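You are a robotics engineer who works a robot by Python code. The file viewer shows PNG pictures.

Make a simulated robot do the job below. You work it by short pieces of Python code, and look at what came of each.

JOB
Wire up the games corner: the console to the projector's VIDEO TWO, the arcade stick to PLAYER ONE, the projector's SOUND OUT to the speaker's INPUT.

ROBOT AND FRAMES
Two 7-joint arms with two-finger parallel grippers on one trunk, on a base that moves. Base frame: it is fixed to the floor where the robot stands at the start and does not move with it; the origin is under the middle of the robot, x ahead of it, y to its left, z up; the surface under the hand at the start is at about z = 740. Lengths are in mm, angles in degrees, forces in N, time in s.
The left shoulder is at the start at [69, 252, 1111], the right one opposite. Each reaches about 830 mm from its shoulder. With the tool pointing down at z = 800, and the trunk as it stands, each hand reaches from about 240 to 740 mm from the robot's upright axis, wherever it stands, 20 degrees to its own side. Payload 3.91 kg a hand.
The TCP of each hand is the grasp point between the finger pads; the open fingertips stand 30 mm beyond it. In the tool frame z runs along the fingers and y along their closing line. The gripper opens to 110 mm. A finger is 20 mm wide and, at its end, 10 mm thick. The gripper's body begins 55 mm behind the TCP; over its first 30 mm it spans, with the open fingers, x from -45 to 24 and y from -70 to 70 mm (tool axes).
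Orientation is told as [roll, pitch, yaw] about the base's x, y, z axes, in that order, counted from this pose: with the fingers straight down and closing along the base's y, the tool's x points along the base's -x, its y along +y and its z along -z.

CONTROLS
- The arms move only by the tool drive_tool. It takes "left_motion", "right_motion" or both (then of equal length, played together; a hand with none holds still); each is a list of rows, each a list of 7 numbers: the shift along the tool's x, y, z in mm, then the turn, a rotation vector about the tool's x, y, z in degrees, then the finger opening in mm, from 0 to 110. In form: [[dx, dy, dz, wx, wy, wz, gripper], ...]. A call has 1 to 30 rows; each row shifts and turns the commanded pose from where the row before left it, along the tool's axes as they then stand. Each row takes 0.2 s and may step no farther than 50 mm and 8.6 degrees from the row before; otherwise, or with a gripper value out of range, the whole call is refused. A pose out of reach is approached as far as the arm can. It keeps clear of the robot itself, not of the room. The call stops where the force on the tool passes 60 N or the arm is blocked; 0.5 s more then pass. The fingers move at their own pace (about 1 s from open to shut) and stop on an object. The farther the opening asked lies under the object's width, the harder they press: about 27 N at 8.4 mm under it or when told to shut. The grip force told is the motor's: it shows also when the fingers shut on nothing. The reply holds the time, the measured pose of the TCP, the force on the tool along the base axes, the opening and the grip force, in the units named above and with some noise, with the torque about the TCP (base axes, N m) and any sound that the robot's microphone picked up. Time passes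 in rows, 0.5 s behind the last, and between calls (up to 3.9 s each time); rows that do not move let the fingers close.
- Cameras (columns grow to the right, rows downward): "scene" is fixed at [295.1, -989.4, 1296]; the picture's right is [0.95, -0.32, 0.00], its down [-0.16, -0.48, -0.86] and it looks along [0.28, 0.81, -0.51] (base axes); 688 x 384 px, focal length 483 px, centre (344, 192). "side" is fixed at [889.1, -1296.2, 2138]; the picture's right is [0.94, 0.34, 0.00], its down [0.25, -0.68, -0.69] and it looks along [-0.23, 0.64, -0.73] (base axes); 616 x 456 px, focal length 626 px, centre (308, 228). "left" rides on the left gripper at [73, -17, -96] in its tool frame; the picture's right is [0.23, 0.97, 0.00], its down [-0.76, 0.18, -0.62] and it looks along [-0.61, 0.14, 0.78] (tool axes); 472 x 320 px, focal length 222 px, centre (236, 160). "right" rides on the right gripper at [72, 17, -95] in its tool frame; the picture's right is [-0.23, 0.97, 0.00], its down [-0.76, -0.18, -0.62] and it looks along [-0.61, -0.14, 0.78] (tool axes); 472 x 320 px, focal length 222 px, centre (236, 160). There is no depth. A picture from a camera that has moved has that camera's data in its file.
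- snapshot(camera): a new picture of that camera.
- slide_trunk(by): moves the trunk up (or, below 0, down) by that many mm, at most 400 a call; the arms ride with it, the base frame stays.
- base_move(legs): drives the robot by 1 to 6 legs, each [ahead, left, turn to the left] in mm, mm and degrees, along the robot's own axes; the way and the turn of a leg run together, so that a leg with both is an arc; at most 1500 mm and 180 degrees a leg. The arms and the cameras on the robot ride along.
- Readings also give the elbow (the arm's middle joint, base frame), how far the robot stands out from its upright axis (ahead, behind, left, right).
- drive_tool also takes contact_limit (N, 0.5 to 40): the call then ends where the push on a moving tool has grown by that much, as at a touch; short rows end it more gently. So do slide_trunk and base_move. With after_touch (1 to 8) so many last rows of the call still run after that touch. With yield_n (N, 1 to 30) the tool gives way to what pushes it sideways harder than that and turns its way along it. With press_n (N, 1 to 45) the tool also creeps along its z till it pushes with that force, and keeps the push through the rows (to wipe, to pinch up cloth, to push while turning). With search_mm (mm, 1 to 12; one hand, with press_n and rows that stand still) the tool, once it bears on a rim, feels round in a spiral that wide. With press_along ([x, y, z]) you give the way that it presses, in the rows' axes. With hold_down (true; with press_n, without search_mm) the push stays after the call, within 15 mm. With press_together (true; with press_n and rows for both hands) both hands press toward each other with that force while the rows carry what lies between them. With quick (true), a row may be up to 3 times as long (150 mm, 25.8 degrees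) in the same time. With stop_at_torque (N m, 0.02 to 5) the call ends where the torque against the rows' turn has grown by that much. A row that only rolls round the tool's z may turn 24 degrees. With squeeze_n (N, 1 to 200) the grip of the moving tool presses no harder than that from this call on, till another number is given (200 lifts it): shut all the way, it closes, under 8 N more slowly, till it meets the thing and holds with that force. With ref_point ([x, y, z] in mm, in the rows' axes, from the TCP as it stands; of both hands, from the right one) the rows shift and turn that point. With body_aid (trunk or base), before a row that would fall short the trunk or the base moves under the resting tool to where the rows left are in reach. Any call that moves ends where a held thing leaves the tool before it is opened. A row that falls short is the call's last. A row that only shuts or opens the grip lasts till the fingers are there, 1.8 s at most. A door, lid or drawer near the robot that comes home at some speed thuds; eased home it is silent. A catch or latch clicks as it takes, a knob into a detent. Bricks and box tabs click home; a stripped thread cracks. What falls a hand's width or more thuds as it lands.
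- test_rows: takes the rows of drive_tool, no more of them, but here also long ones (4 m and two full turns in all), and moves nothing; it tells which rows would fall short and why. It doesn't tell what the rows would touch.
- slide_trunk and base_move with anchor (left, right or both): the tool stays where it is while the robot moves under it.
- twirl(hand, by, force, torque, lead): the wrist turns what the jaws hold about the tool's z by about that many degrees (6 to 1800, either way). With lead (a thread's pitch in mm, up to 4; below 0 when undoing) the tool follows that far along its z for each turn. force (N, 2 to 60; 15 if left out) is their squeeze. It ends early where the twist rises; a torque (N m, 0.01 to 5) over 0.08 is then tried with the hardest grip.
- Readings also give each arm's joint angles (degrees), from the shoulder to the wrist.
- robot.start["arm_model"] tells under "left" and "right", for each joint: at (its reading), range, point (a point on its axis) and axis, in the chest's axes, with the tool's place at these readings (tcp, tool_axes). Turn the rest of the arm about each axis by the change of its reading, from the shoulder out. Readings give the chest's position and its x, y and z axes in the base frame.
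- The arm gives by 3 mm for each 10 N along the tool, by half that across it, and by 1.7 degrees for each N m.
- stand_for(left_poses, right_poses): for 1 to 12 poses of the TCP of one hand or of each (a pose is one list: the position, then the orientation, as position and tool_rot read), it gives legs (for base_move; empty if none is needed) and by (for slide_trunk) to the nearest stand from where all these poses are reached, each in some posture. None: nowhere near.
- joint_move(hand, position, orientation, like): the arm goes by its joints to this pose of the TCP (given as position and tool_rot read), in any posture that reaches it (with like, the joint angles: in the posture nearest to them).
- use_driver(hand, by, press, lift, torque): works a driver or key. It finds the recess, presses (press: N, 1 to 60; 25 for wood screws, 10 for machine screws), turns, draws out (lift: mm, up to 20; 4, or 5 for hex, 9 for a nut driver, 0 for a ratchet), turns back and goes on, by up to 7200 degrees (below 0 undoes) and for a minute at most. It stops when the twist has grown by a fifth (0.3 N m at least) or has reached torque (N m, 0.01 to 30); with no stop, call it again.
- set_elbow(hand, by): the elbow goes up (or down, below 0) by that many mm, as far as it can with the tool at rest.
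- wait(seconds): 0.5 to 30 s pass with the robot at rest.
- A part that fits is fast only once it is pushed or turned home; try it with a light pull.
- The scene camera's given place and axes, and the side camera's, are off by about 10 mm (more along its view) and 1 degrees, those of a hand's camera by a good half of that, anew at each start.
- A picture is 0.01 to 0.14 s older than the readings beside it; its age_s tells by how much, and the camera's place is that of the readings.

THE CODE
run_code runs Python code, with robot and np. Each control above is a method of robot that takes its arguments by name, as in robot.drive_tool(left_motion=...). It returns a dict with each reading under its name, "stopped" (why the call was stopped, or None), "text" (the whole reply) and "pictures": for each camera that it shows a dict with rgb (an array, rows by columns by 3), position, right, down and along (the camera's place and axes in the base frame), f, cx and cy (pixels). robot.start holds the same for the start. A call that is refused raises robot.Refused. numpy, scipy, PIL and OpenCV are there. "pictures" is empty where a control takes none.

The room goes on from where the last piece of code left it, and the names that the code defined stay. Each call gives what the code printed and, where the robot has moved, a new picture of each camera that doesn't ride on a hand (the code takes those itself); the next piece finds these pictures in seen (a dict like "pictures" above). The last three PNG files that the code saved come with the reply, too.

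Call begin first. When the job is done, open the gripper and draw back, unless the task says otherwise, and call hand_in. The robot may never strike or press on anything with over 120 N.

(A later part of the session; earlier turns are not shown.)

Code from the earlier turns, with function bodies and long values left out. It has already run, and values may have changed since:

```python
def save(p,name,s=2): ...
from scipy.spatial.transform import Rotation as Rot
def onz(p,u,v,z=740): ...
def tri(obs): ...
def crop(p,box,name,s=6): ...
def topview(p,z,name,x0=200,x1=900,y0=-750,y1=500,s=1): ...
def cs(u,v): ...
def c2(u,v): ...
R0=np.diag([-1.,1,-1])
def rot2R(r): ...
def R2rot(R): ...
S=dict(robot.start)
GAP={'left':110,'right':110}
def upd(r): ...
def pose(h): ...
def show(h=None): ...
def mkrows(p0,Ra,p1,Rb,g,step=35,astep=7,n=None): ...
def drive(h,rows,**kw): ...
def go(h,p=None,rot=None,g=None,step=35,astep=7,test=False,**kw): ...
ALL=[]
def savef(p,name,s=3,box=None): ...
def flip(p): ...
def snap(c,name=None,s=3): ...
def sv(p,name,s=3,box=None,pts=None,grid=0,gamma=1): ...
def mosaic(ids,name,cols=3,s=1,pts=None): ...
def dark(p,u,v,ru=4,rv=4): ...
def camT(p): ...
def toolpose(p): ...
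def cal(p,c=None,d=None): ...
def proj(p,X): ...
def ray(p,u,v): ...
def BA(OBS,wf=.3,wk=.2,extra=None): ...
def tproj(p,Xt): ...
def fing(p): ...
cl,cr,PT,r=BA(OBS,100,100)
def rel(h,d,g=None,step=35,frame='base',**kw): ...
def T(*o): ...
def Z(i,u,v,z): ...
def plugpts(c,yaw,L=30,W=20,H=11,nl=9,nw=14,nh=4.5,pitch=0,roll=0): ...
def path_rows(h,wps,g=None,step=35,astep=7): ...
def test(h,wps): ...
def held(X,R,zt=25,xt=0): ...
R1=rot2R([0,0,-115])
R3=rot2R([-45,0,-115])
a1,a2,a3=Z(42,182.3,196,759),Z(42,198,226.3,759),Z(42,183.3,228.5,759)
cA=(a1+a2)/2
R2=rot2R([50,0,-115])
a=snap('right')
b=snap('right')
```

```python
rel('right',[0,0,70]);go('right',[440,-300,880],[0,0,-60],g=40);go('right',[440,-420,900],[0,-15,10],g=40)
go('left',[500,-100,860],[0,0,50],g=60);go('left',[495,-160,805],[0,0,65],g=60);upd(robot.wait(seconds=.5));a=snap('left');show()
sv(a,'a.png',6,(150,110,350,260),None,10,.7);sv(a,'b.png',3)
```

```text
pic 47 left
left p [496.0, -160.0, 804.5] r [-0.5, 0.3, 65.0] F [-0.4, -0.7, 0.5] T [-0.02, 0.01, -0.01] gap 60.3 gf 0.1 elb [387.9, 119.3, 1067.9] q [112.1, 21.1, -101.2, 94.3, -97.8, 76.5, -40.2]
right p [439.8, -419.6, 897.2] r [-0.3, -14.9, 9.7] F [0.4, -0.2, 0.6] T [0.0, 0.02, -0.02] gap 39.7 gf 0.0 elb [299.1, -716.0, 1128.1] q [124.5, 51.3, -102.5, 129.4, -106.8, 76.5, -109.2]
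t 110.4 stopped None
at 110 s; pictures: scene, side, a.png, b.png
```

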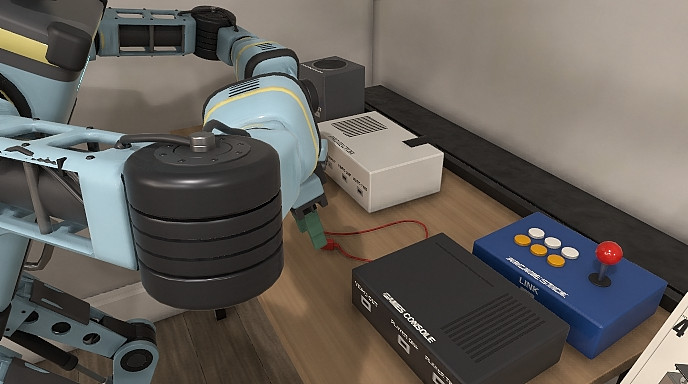

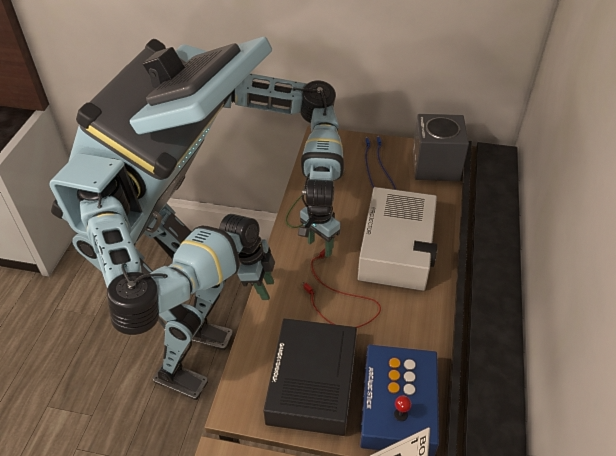

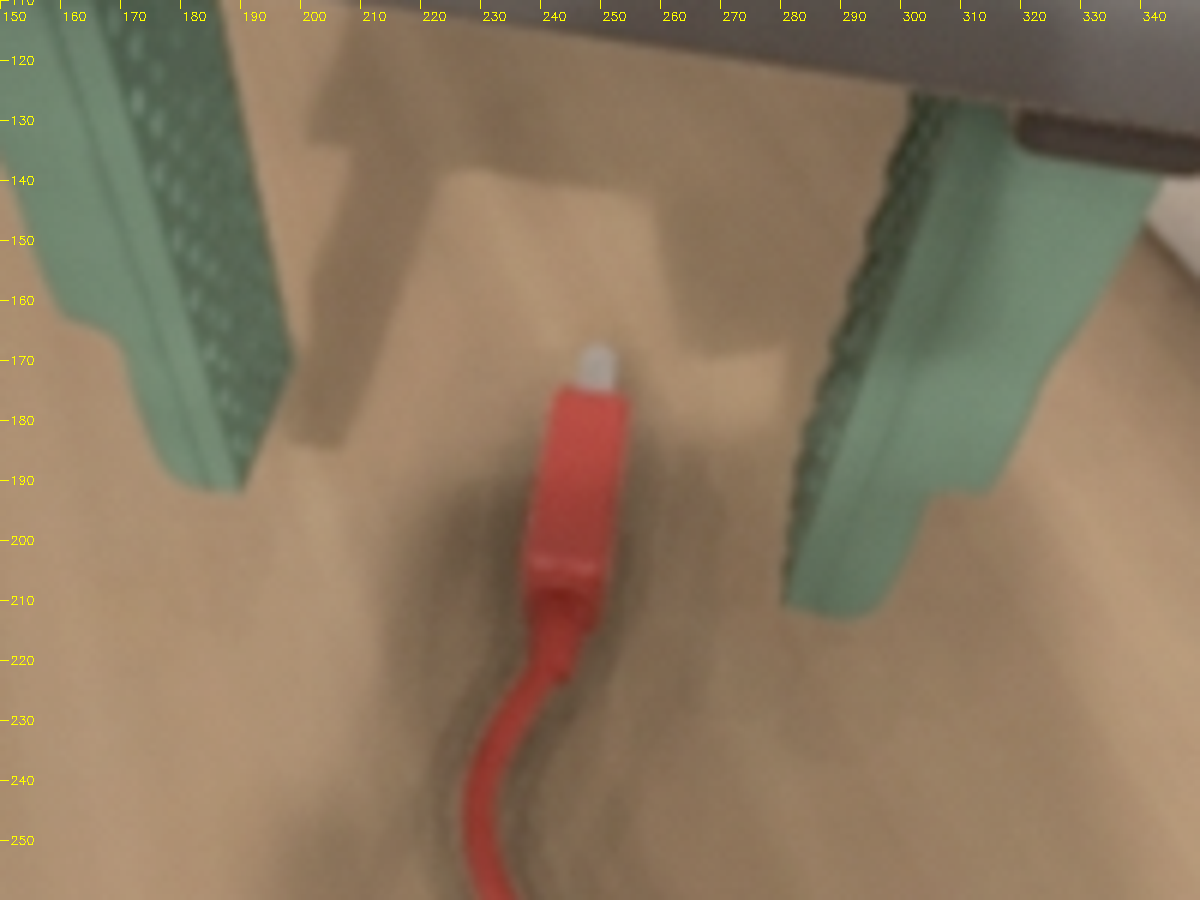

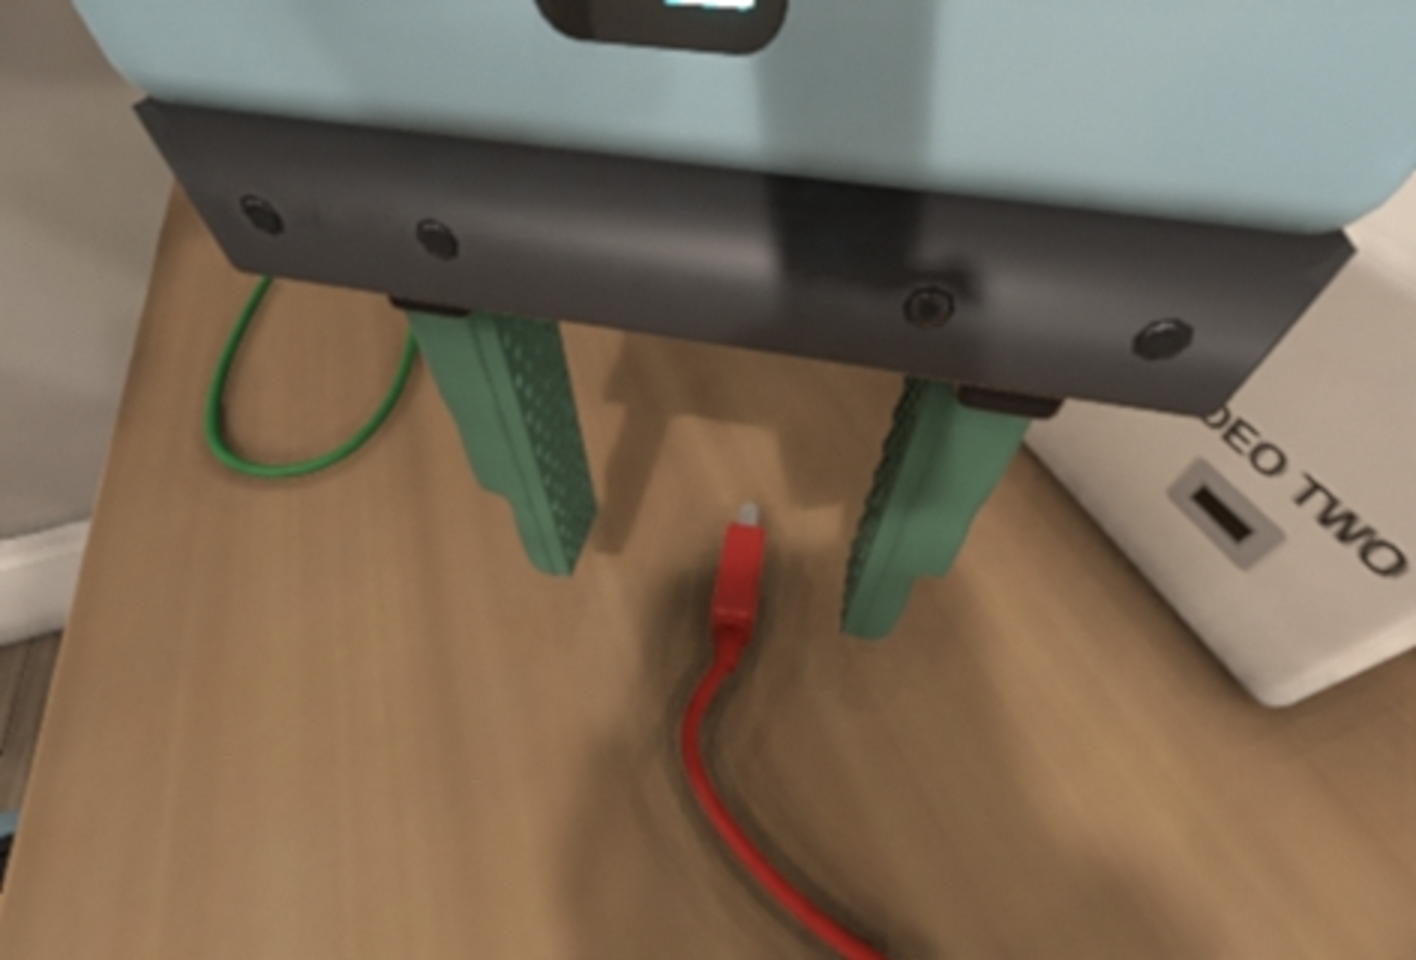

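```python
def E(r): return Rot.from_euler('xyz',r,degrees=True).as_matrix()
def topface(i,fl,fr,rl,rr,z):
    q=[Z(i,*x,z) for x in(fl,fr,rl,rr)];f=(q[0]+q[1])/2;b=(q[2]+q[3])/2
    h=np.degrees(np.arctan2(*(f-b)[1::-1]));c=(f+b)/2
    print('c',c,'h',round(h,1),'L',np.linalg.norm(f-b).round(1),'W',np.linalg.norm(q[0]-q[1]).round(1),np.linalg.norm(q[2]-q[3]).round(1));return c,h
cA,hA=topface(47,(242.8,174.8),(255,176.3),(237.8,202.8),(250.8,204.5),759)
cA[2]=749.5
def grip(c,U,pitch,ac,zt):
    R=U@E([0,pitch,0])@R0;return np.array(c)+U[:,0]*ac-R[:,2]*zt,R
def test2(lw,rw,n=10):
    rows={}
    for h,wps in(('left',lw),('right',rw)):
        p0,Ra=pose(h);rr=[]
        for p1,Rb in wps:
            rr+=mkrows(p0,Ra,np.array(p1,float),Rb,GAP[h],n=n);p0,Ra=np.array(p1,float),Rb
        rows[h+'_motion']=rr
    print(robot.test_rows(**rows)['text'])
G0=grip(cA,E([0,0,hA]),20,14,25.5);print(G0[0],R2rot(G0[1]))
HC=np.array([480,-190,840.]);hh=30
G1=grip(HC,E([-45,0,hh]),20,14,25.5);Rc=grip(HC,E([45,0,hh]),-20,-7,23);Rpre=grip(HC,E([45,0,hh]),-20,-7,70)
print(G1[0],R2rot(G1[1]),Rc[0],R2rot(Rc[1]))
test2([G0,G1,G1,G1],[pose('right'),pose('right'),Rpre,Rc],7)
```

```text
c [ 506.11 -152.29  759.  ] h 67.9 L 25.6 W 10.0 9.7
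[ 514.64 -131.23  773.46] [ 0.   20.   67.94]
[ 491.21 -163.97  856.94] [-46.78  14.    15.57] [ 474.77 -210.67  855.28] [ 46.78 -14.    15.57]
every row is in reach
at 110 s; pictures: scene, side
```

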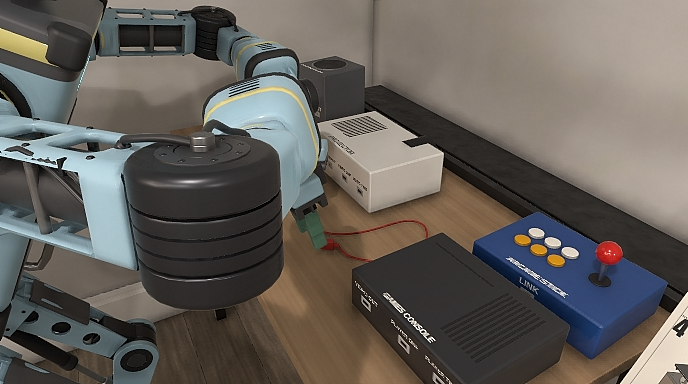

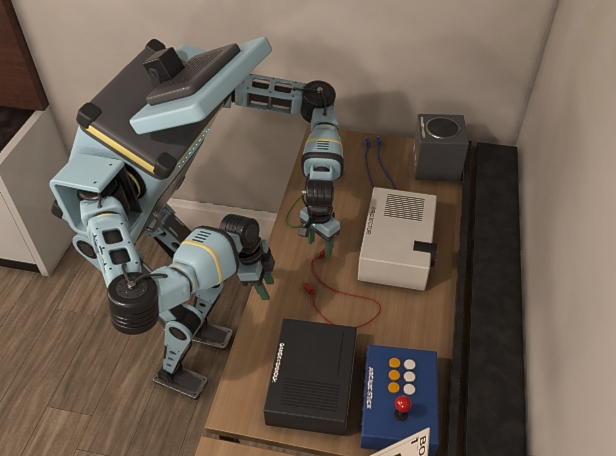

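```python
def tray(i,u,v):
    c=cal(ALL[i]);o,d=ray(c,u,v);return c['tR'].T@(o-c['tp']),c['tR'].T@d
def ton(i,u,v,ax,val):
    o,d=tray(i,u,v);return o+d*(val-o[ax])/d[ax]
for u,v in[(80,90),(406,139),(45,35),(451,82),(25,0),(470,62)]: print(ton(47,u,v,0,22))
def settle(h,p,R,tol=.8,n=2,**kw):
    for i in range(n):
        e=np.array(p)-pose(h)[0]
        if np.linalg.norm(e)<tol: break
        go(h,pose(h)[0]+.7*e,R,**kw)
G0=grip(cA,E([0,0,hA]),20,13.5,25)
go('left',G0[0]+[0,0,28],G0[1],g=30,contact_limit=5)
go('left',G0[0],G0[1],step=4,contact_limit=4);show('left');print(G0[0]);a=snap('left')
sv(a,'a.png',6,(150,110,350,260),proj(cal(a),plugpts(cA,hA,26,19,10,roll=90)),10,.7);sv(a,'b.png',2)
```

```text
[ 22.    53.98 -56.09]
[ 22.   -55.21 -56.13]
[ 22.    54.24 -74.7 ]
[ 22.   -54.39 -74.74]
[ 22.    53.61 -83.45]
[ 22.   -54.74 -79.54]
left p [516.2, -132.7, 772.6] r [0.1, 20.2, 67.9] F [-0.8, -0.2, 0.2] T [0.0, 0.01, -0.03] gap 30.0 gf 0.0 elb [361.9, 165.7, 1029.1] q [103.2, 29.7, -94.8, 86.3, -85.3, 65.6, -59.1]
t 115.0 stopped None
[ 514.39 -131.86  772.99]
pic 48 left
at 115 s; pictures: scene, side, a.png, b.png
```

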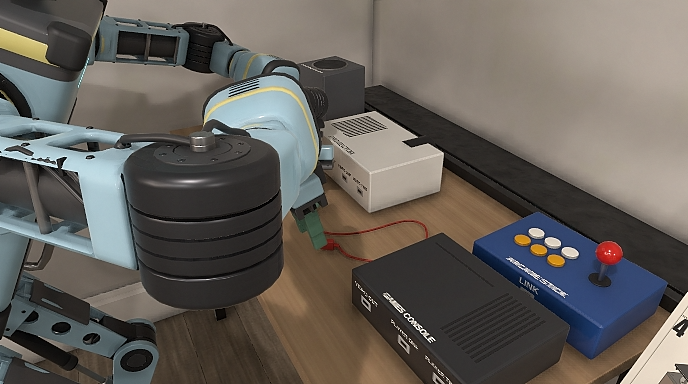

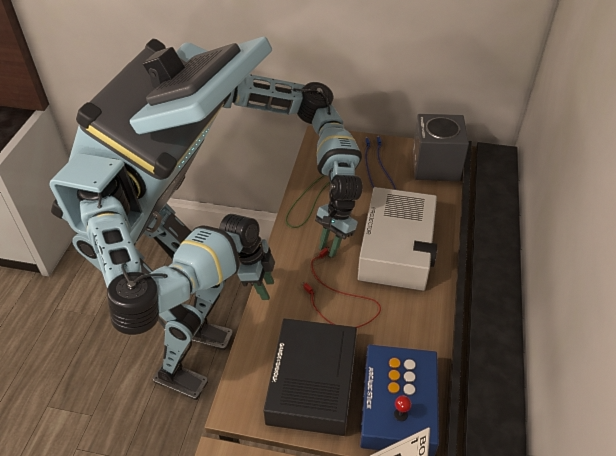

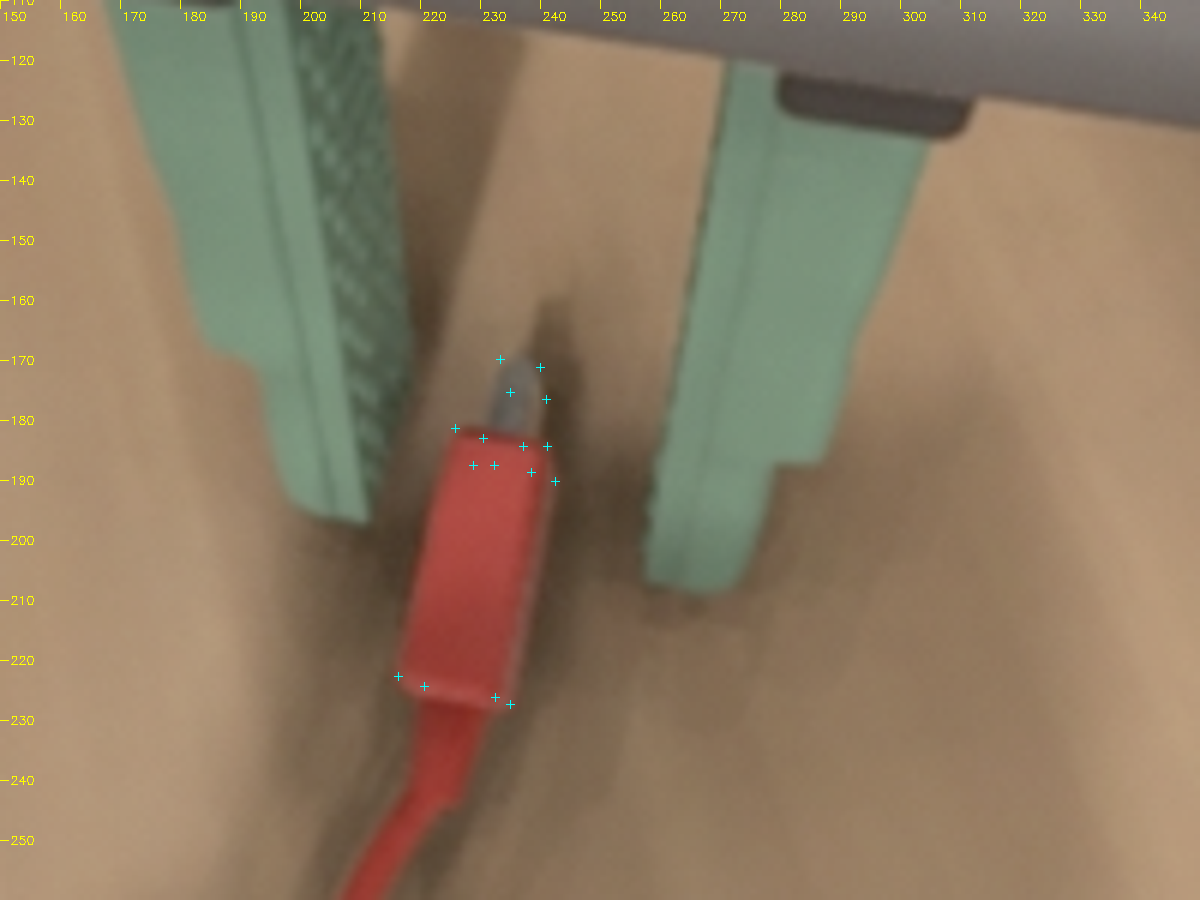

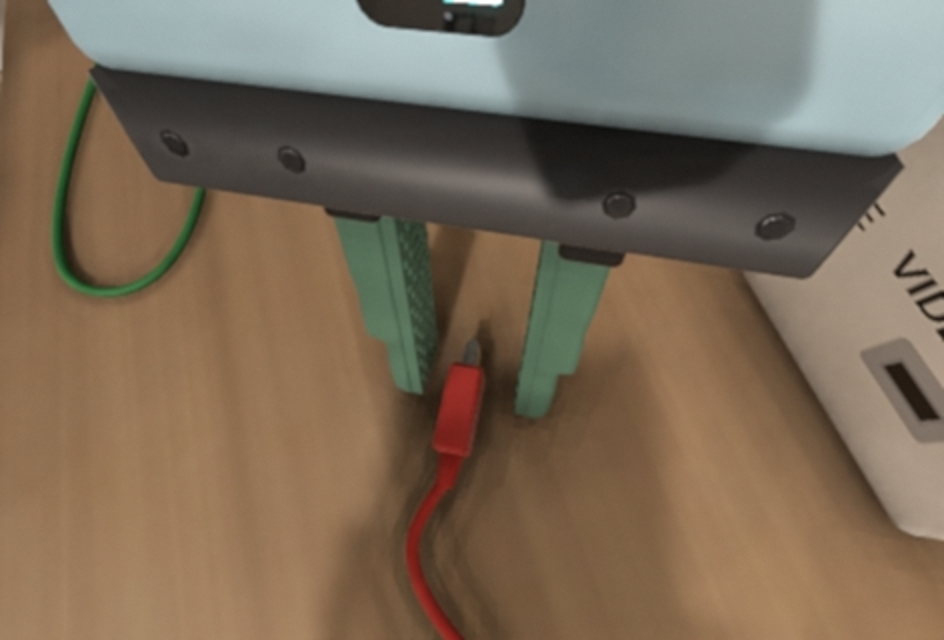

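```python
def shut(h,g=0,**kw):
    drive(h,[[0,0,0,0,0,0,g]],**kw);print(h,'gap',S[h+'_finger_gap'],'gf',S[h+'_gripper_force'])
def setheld(h,c,U):
    p,R=pose(h);ct=R.T@(np.array(c)-p);ct[1]=0;HELD[h]=(ct,R.T@U)
def plugnow(h):
    p,R=pose(h);return p+R@HELD[h][0],R@HELD[h][1]
def for_plug(h,c,U):
    R=U@HELD[h][1].T;return np.array(c)-R@HELD[h][0],R
HELD={}
shut('left');setheld('left',cA,E([0,0,hA]));print(HELD)
rel('left',[-15,-10,50])
G1=for_plug('left',HC,E([-45,0,hh]));go('left',*G1)
c,U=plugnow('left');V=U@E([90,0,0])
Rpre=grip(c,V,-20,-7,68)
go('right',Rpre[0]+[0,-60,30],Rpre[1],g=36);go('right',*Rpre,contact_limit=5);show()
def box(c,V,L=26,W=19,H=10,nl=9,nw=14,nh=4.5):
    b=[[x*L/2,y*W/2,z*H/2] for x in(-1,1) for y in(-1,1) for z in(-1,1)]+[[L/2+x*nl,y*nw/2,z*nh/2] for x in(0,1) for y in(-1,1) for z in(-1,1)]
    return np.array(c)+np.array(b)@V.T
a=snap('left');b=snap('right')
sv(a,'a.png',6,(150,110,350,260),proj(cal(a),box(c,V)),10,.7);sv(b,'b.png',6,(150,110,350,260),proj(cal(b),box(c,V)),10,.7)
```

```text
left gap 10.0 gf 26.9
{'left': (array([12.62,  0.  , 29.26]), array([[-0.94,  0.  ,  0.35],
       [ 0.  ,  1.  ,  0.  ],
       [-0.35,  0.  , -0.94]]))}
left p [490.1, -165.3, 858.7] r [-46.8, 14.1, 15.3] F [0.1, 0.4, -0.3] T [0.01, 0.01, -0.02] gap 9.9 gf 27.5 elb [312.5, 233.2, 1015.2] q [96.4, 42.9, -82.8, 105.1, -80.4, 44.4, -109.2]
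right p [477.7, -246.1, 888.0] r [46.1, -13.6, 15.9] F [0.9, -0.1, -0.6] T [0.0, 0.03, -0.01] gap 36.1 gf 0.1 elb [340.2, -658.2, 1047.7] q [106.0, 38.0, -90.2, 105.1, -74.2, 43.5, -147.3]
t 124.2 stopped None
pic 49 left
pic 50 right
at 124 s; pictures: scene, side, a.png, b.png
```

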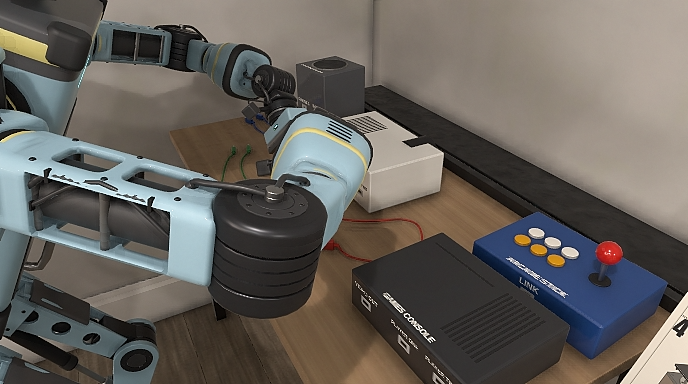

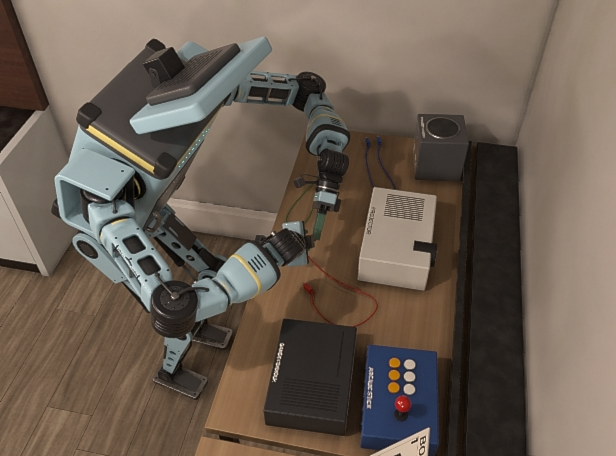

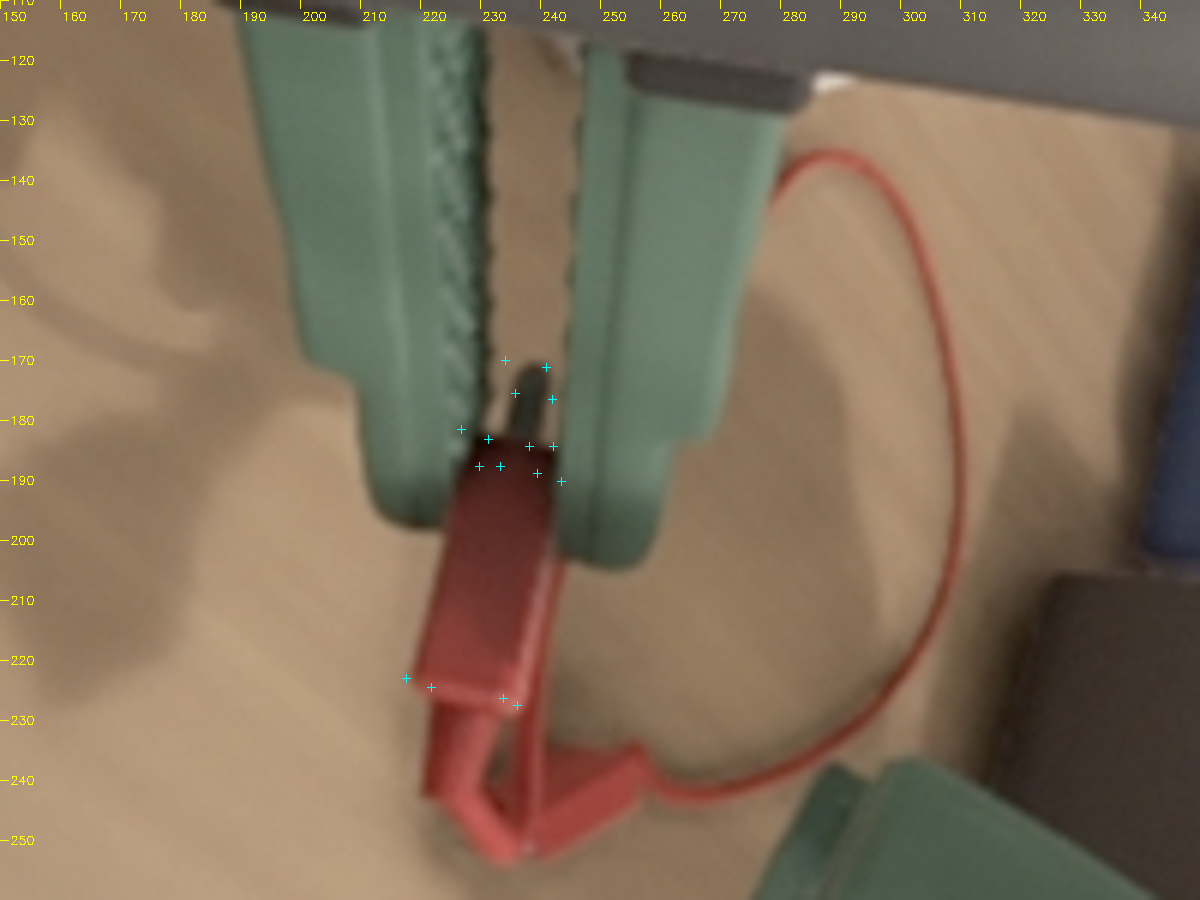

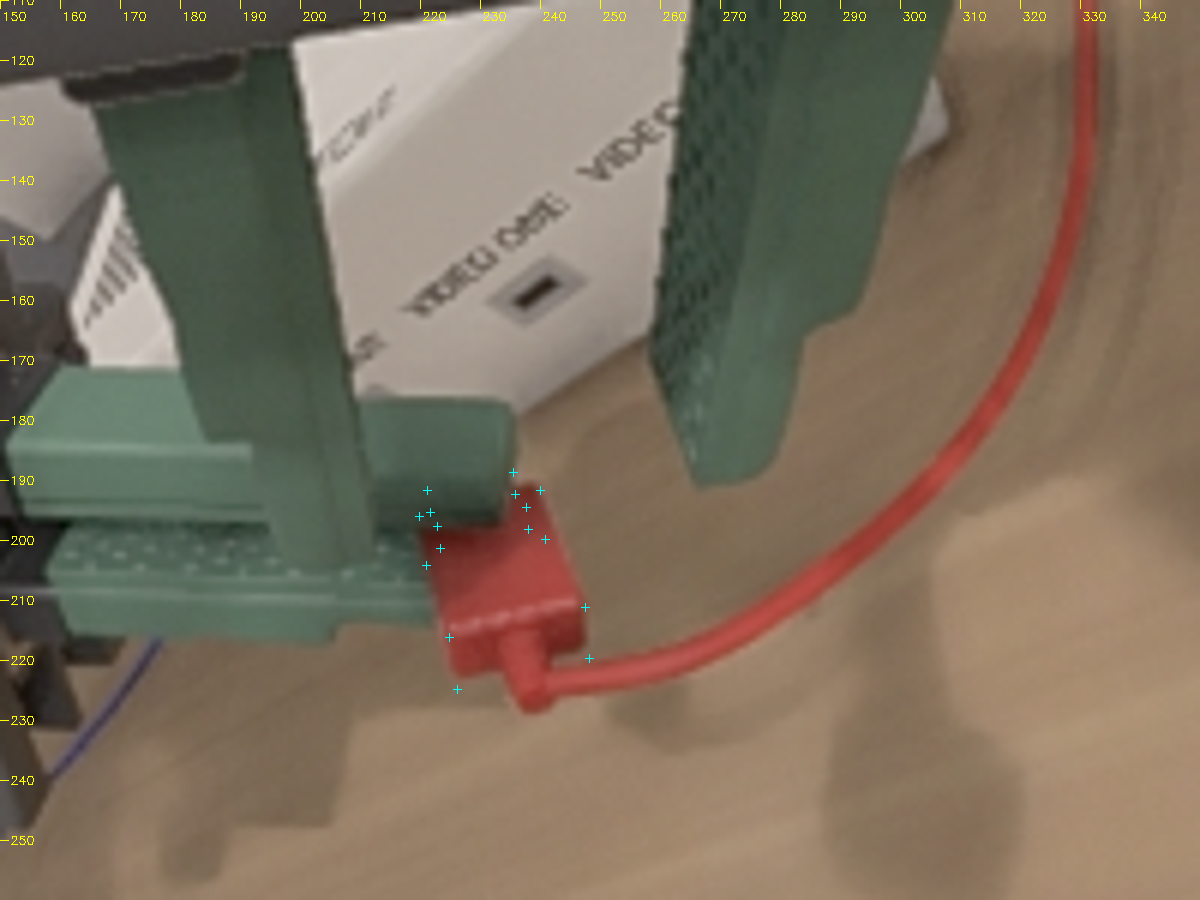

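```python
Rc=grip(c,V,-20,-6.5,23)
go('right',*Rc,g=30,step=5,contact_limit=4);show();print(Rc[0])
a=snap('left');b=snap('right')
sv(a,'a.png',6,(150,130,350,280),proj(cal(a),box(c,V)),10,.7);sv(b,'b.png',6,(150,110,350,260),proj(cal(b),box(c,V)),10,.7)
```

```text
left p [490.2, -165.3, 858.7] r [-46.8, 14.1, 15.3] F [-0.6, -0.7, -0.4] T [0.03, -0.03, 0.0] gap 9.9 gf 27.2 elb [312.5, 233.2, 1015.2] q [96.4, 42.9, -82.8, 105.1, -80.4, 44.4, -109.1]
right p [472.6, -208.9, 857.1] r [46.6, -14.0, 15.9] F [-0.6, 0.5, -0.6] T [0.0, -0.01, 0.02] gap 29.9 gf 0.1 elb [355.6, -630.6, 1033.7] q [104.2, 32.4, -93.3, 102.3, -78.3, 38.8, -144.9]
t 126.5 stopped None
[ 474.68 -210.26  857.29]
pic 51 left
pic 52 right
at 127 s; pictures: scene, side, a.png, b.png
```

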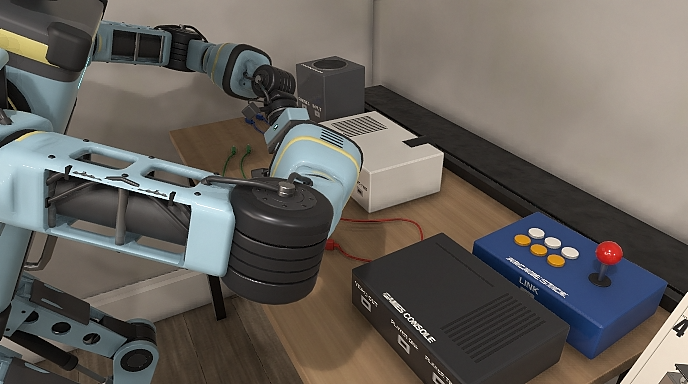

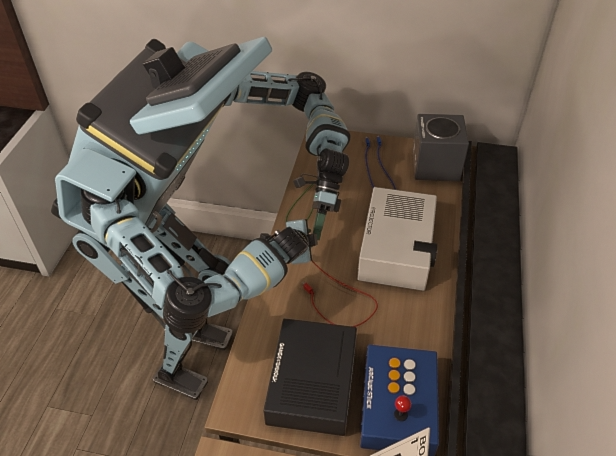

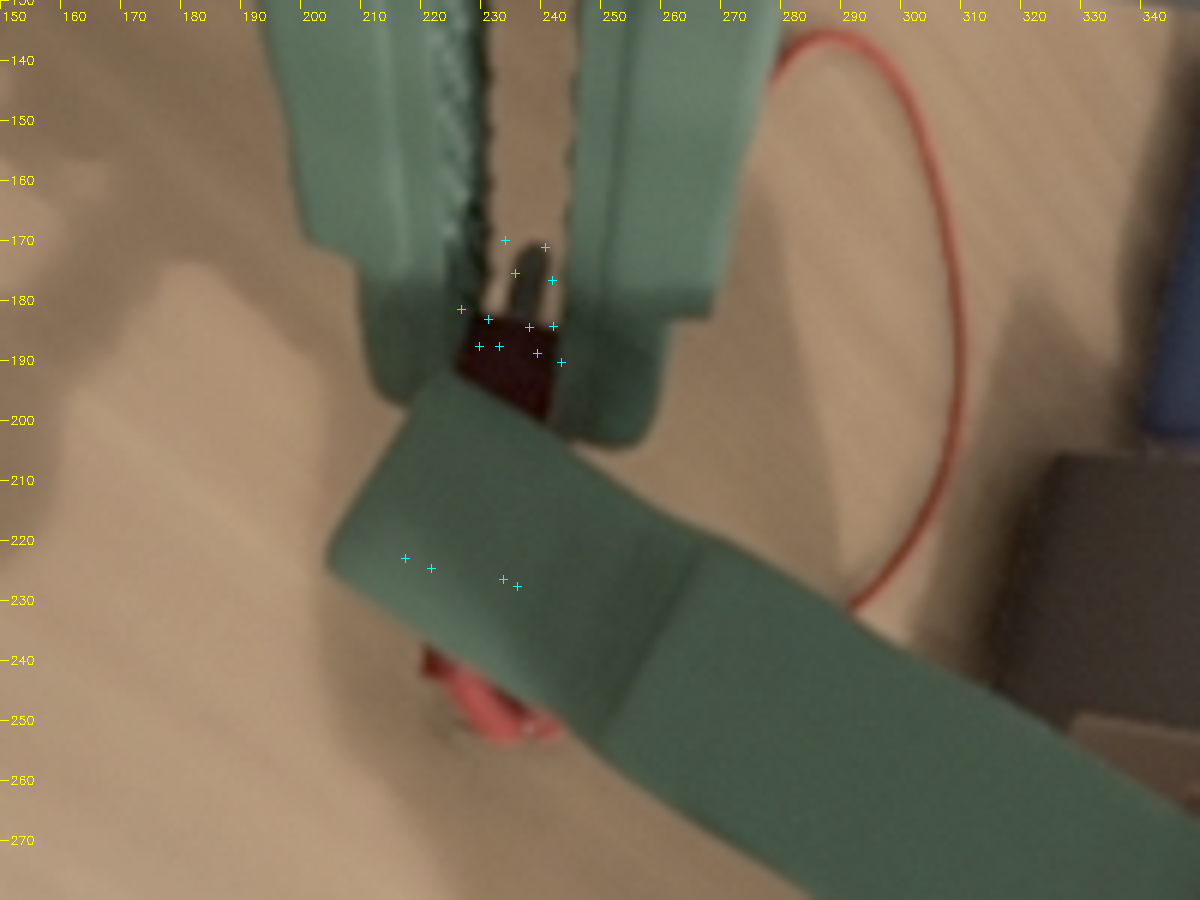

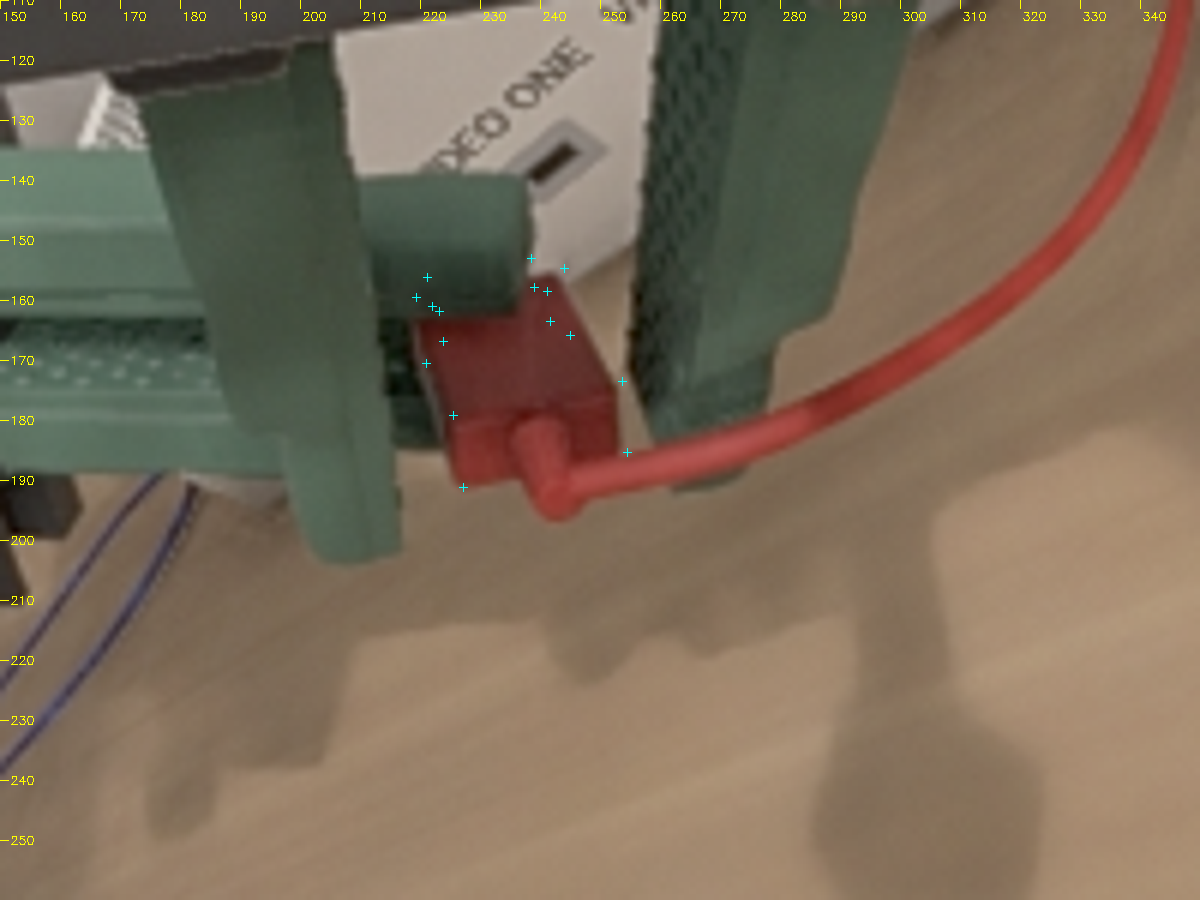

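```python
shut('right');show()
setheld('right',c,V);print(HELD['right'])
shut('left',22);rel('left',[0,0,-45],frame='tool',step=8,contact_limit=5);show()
a=snap('left');b=snap('right');c,V=plugnow('right')
sv(a,'a.png',6,(150,130,350,280),proj(cal(a),box(c,V)),10,.7);sv(b,'b.png',9,(180,120,300,220),proj(cal(b),box(c,V)),10,.7)
```

```text
right gap 18.9 gf 27.0
left p [489.9, -165.2, 859.2] r [-46.8, 14.2, 15.3] F [-0.7, 0.4, 1.5] T [0.01, 0.04, 0.0] gap 9.9 gf 27.1 elb [312.5, 233.2, 1015.2] q [96.5, 42.9, -82.8, 105.2, -80.3, 44.5, -109.1]
right p [473.0, -208.7, 856.7] r [46.6, -13.9, 15.8] F [1.6, -0.3, 0.0] T [-0.09, 0.0, -0.02] gap 18.9 gf 27.0 elb [354.9, -627.7, 1032.1] q [104.2, 32.2, -93.3, 102.1, -78.4, 38.9, -144.8]
t 127.1 stopped None
(array([-7.37,  0.  , 23.62]), array([[-0.94, -0.  , -0.34],
       [-0.  ,  1.  ,  0.  ],
       [ 0.34,  0.  , -0.94]]))
left gap 21.7 gf 0.1
left p [489.2, -131.5, 888.8] r [-46.8, 14.1, 15.3] F [0.7, 0.5, 0.2] T [0.03, 0.01, 0.01] gap 21.7 gf 0.0 elb [299.9, 259.5, 1028.8] q [97.7, 48.4, -79.7, 107.9, -75.9, 48.2, -111.6]
right p [472.8, -208.6, 857.2] r [46.8, -13.9, 15.8] F [-0.6, 0.2, 0.2] T [-0.01, 0.03, -0.01] gap 18.9 gf 26.5 elb [354.9, -627.7, 1032.1] q [104.2, 32.3, -93.2, 102.2, -78.3, 38.9, -144.9]
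t 129.9 stopped None
pic 53 left
pic 54 right
at 130 s; pictures: scene, side, a.png, b.png
```

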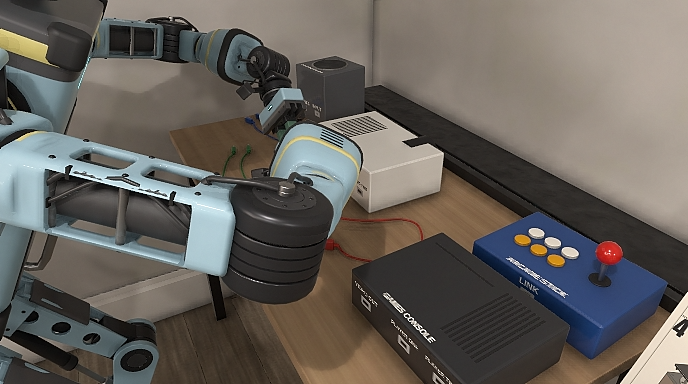

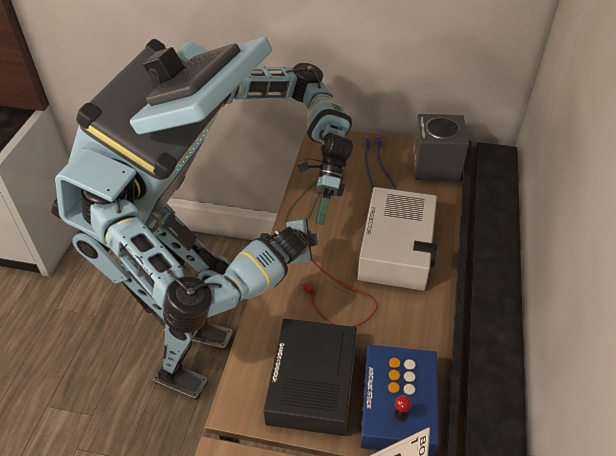

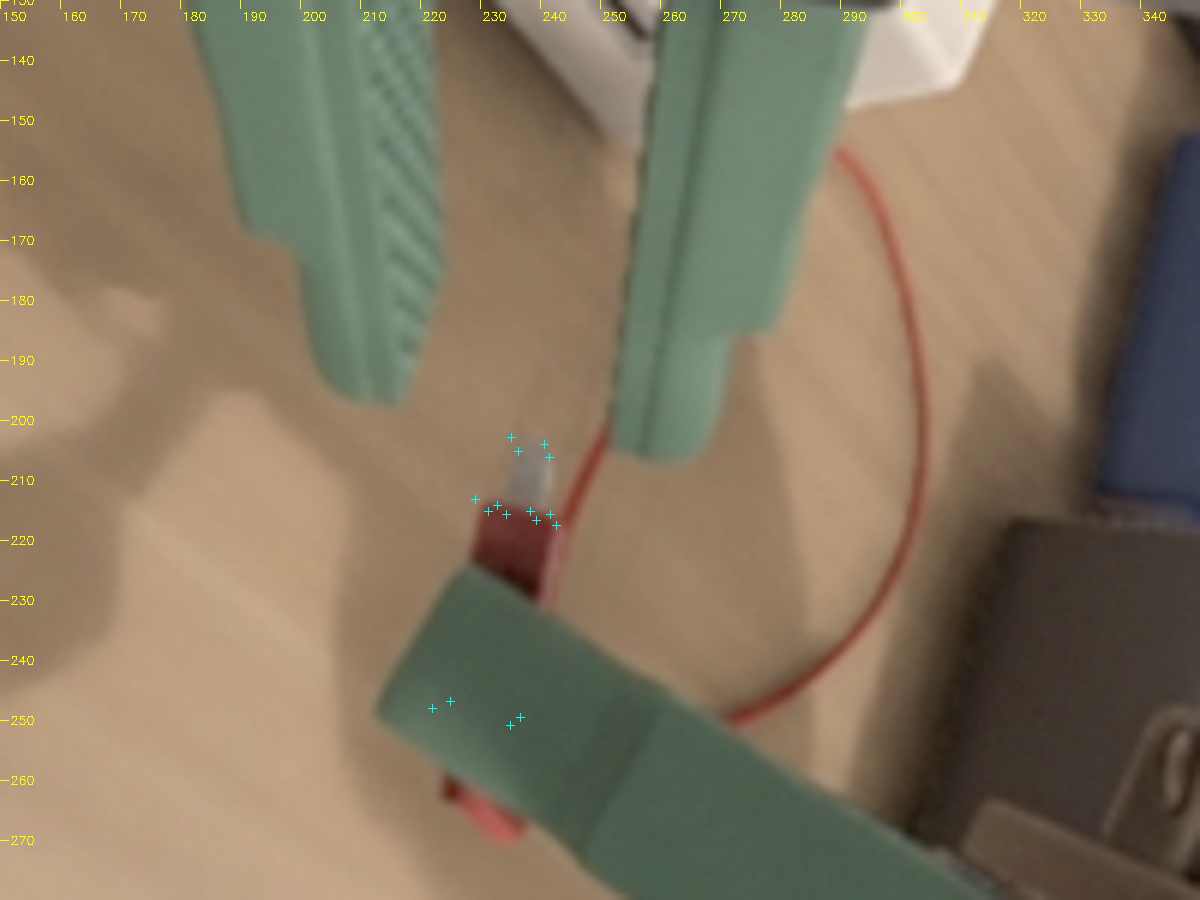

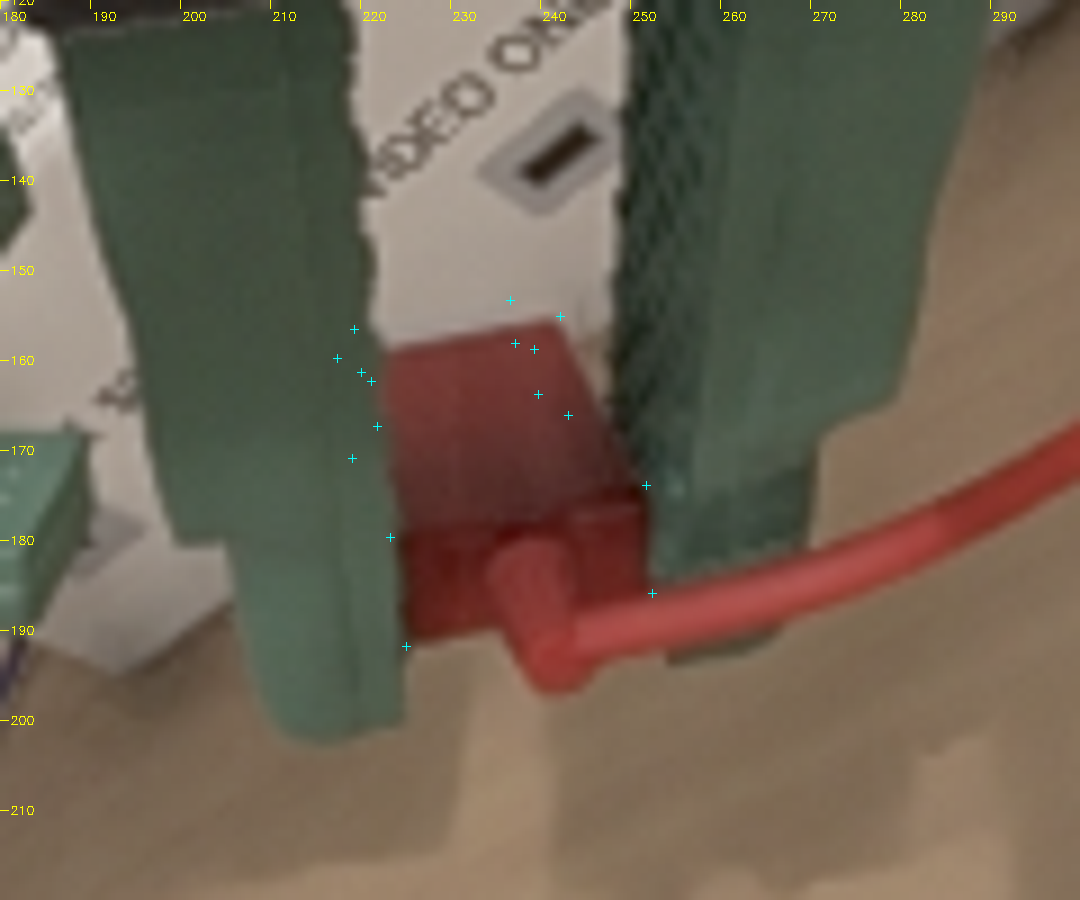

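```python
go('left',[480,-40,900],[-20,0,10],g=60);go('left',[480,60,880],[0,-20,0])
YP=8.27;VP=E([0,0,YP]);nP=VP[:,0]
def at_port(h,port,V,d,tipoff=22): return for_plug(h,np.array(port)-V[:,0]*(tipoff+d),V)
go('right',*for_plug('right',[530,-186,810],VP))
go('right',*at_port('right',PT['V2'],VP,15),step=15,contact_limit=5);upd(robot.wait(seconds=.5));show('right')
b=snap('right');c,V=plugnow('right')
def slot(P_,V,w=14,hh=4.5): return np.array(P_)+np.array([[0,y*w/2,z*hh/2] for y in(-1,1) for z in(-1,1)])@V.T
print(VP.T@(c+V[:,0]*22-PT['V2']))
sv(b,'b.png',9,(180,120,300,220),proj(cal(b),np.vstack([box(c,V)[:8],slot(PT['V2'],VP)])),10,.7);sv(b,'a.png',3)
```

```text
right p [569.3, -179.4, 795.1] r [0.0, -20.1, 8.6] F [0.6, -0.4, -0.1] T [-0.02, 0.0, 0.02] gap 18.9 gf 27.0 elb [399.4, -459.0, 1088.8] q [116.3, 1.8, -111.2, 76.7, -108.6, 61.9, -104.9]
t 138.4 stopped None
pic 55 right
[-14.86   0.76  -2.22]
at 138 s; pictures: scene, side, b.png, a.png
```

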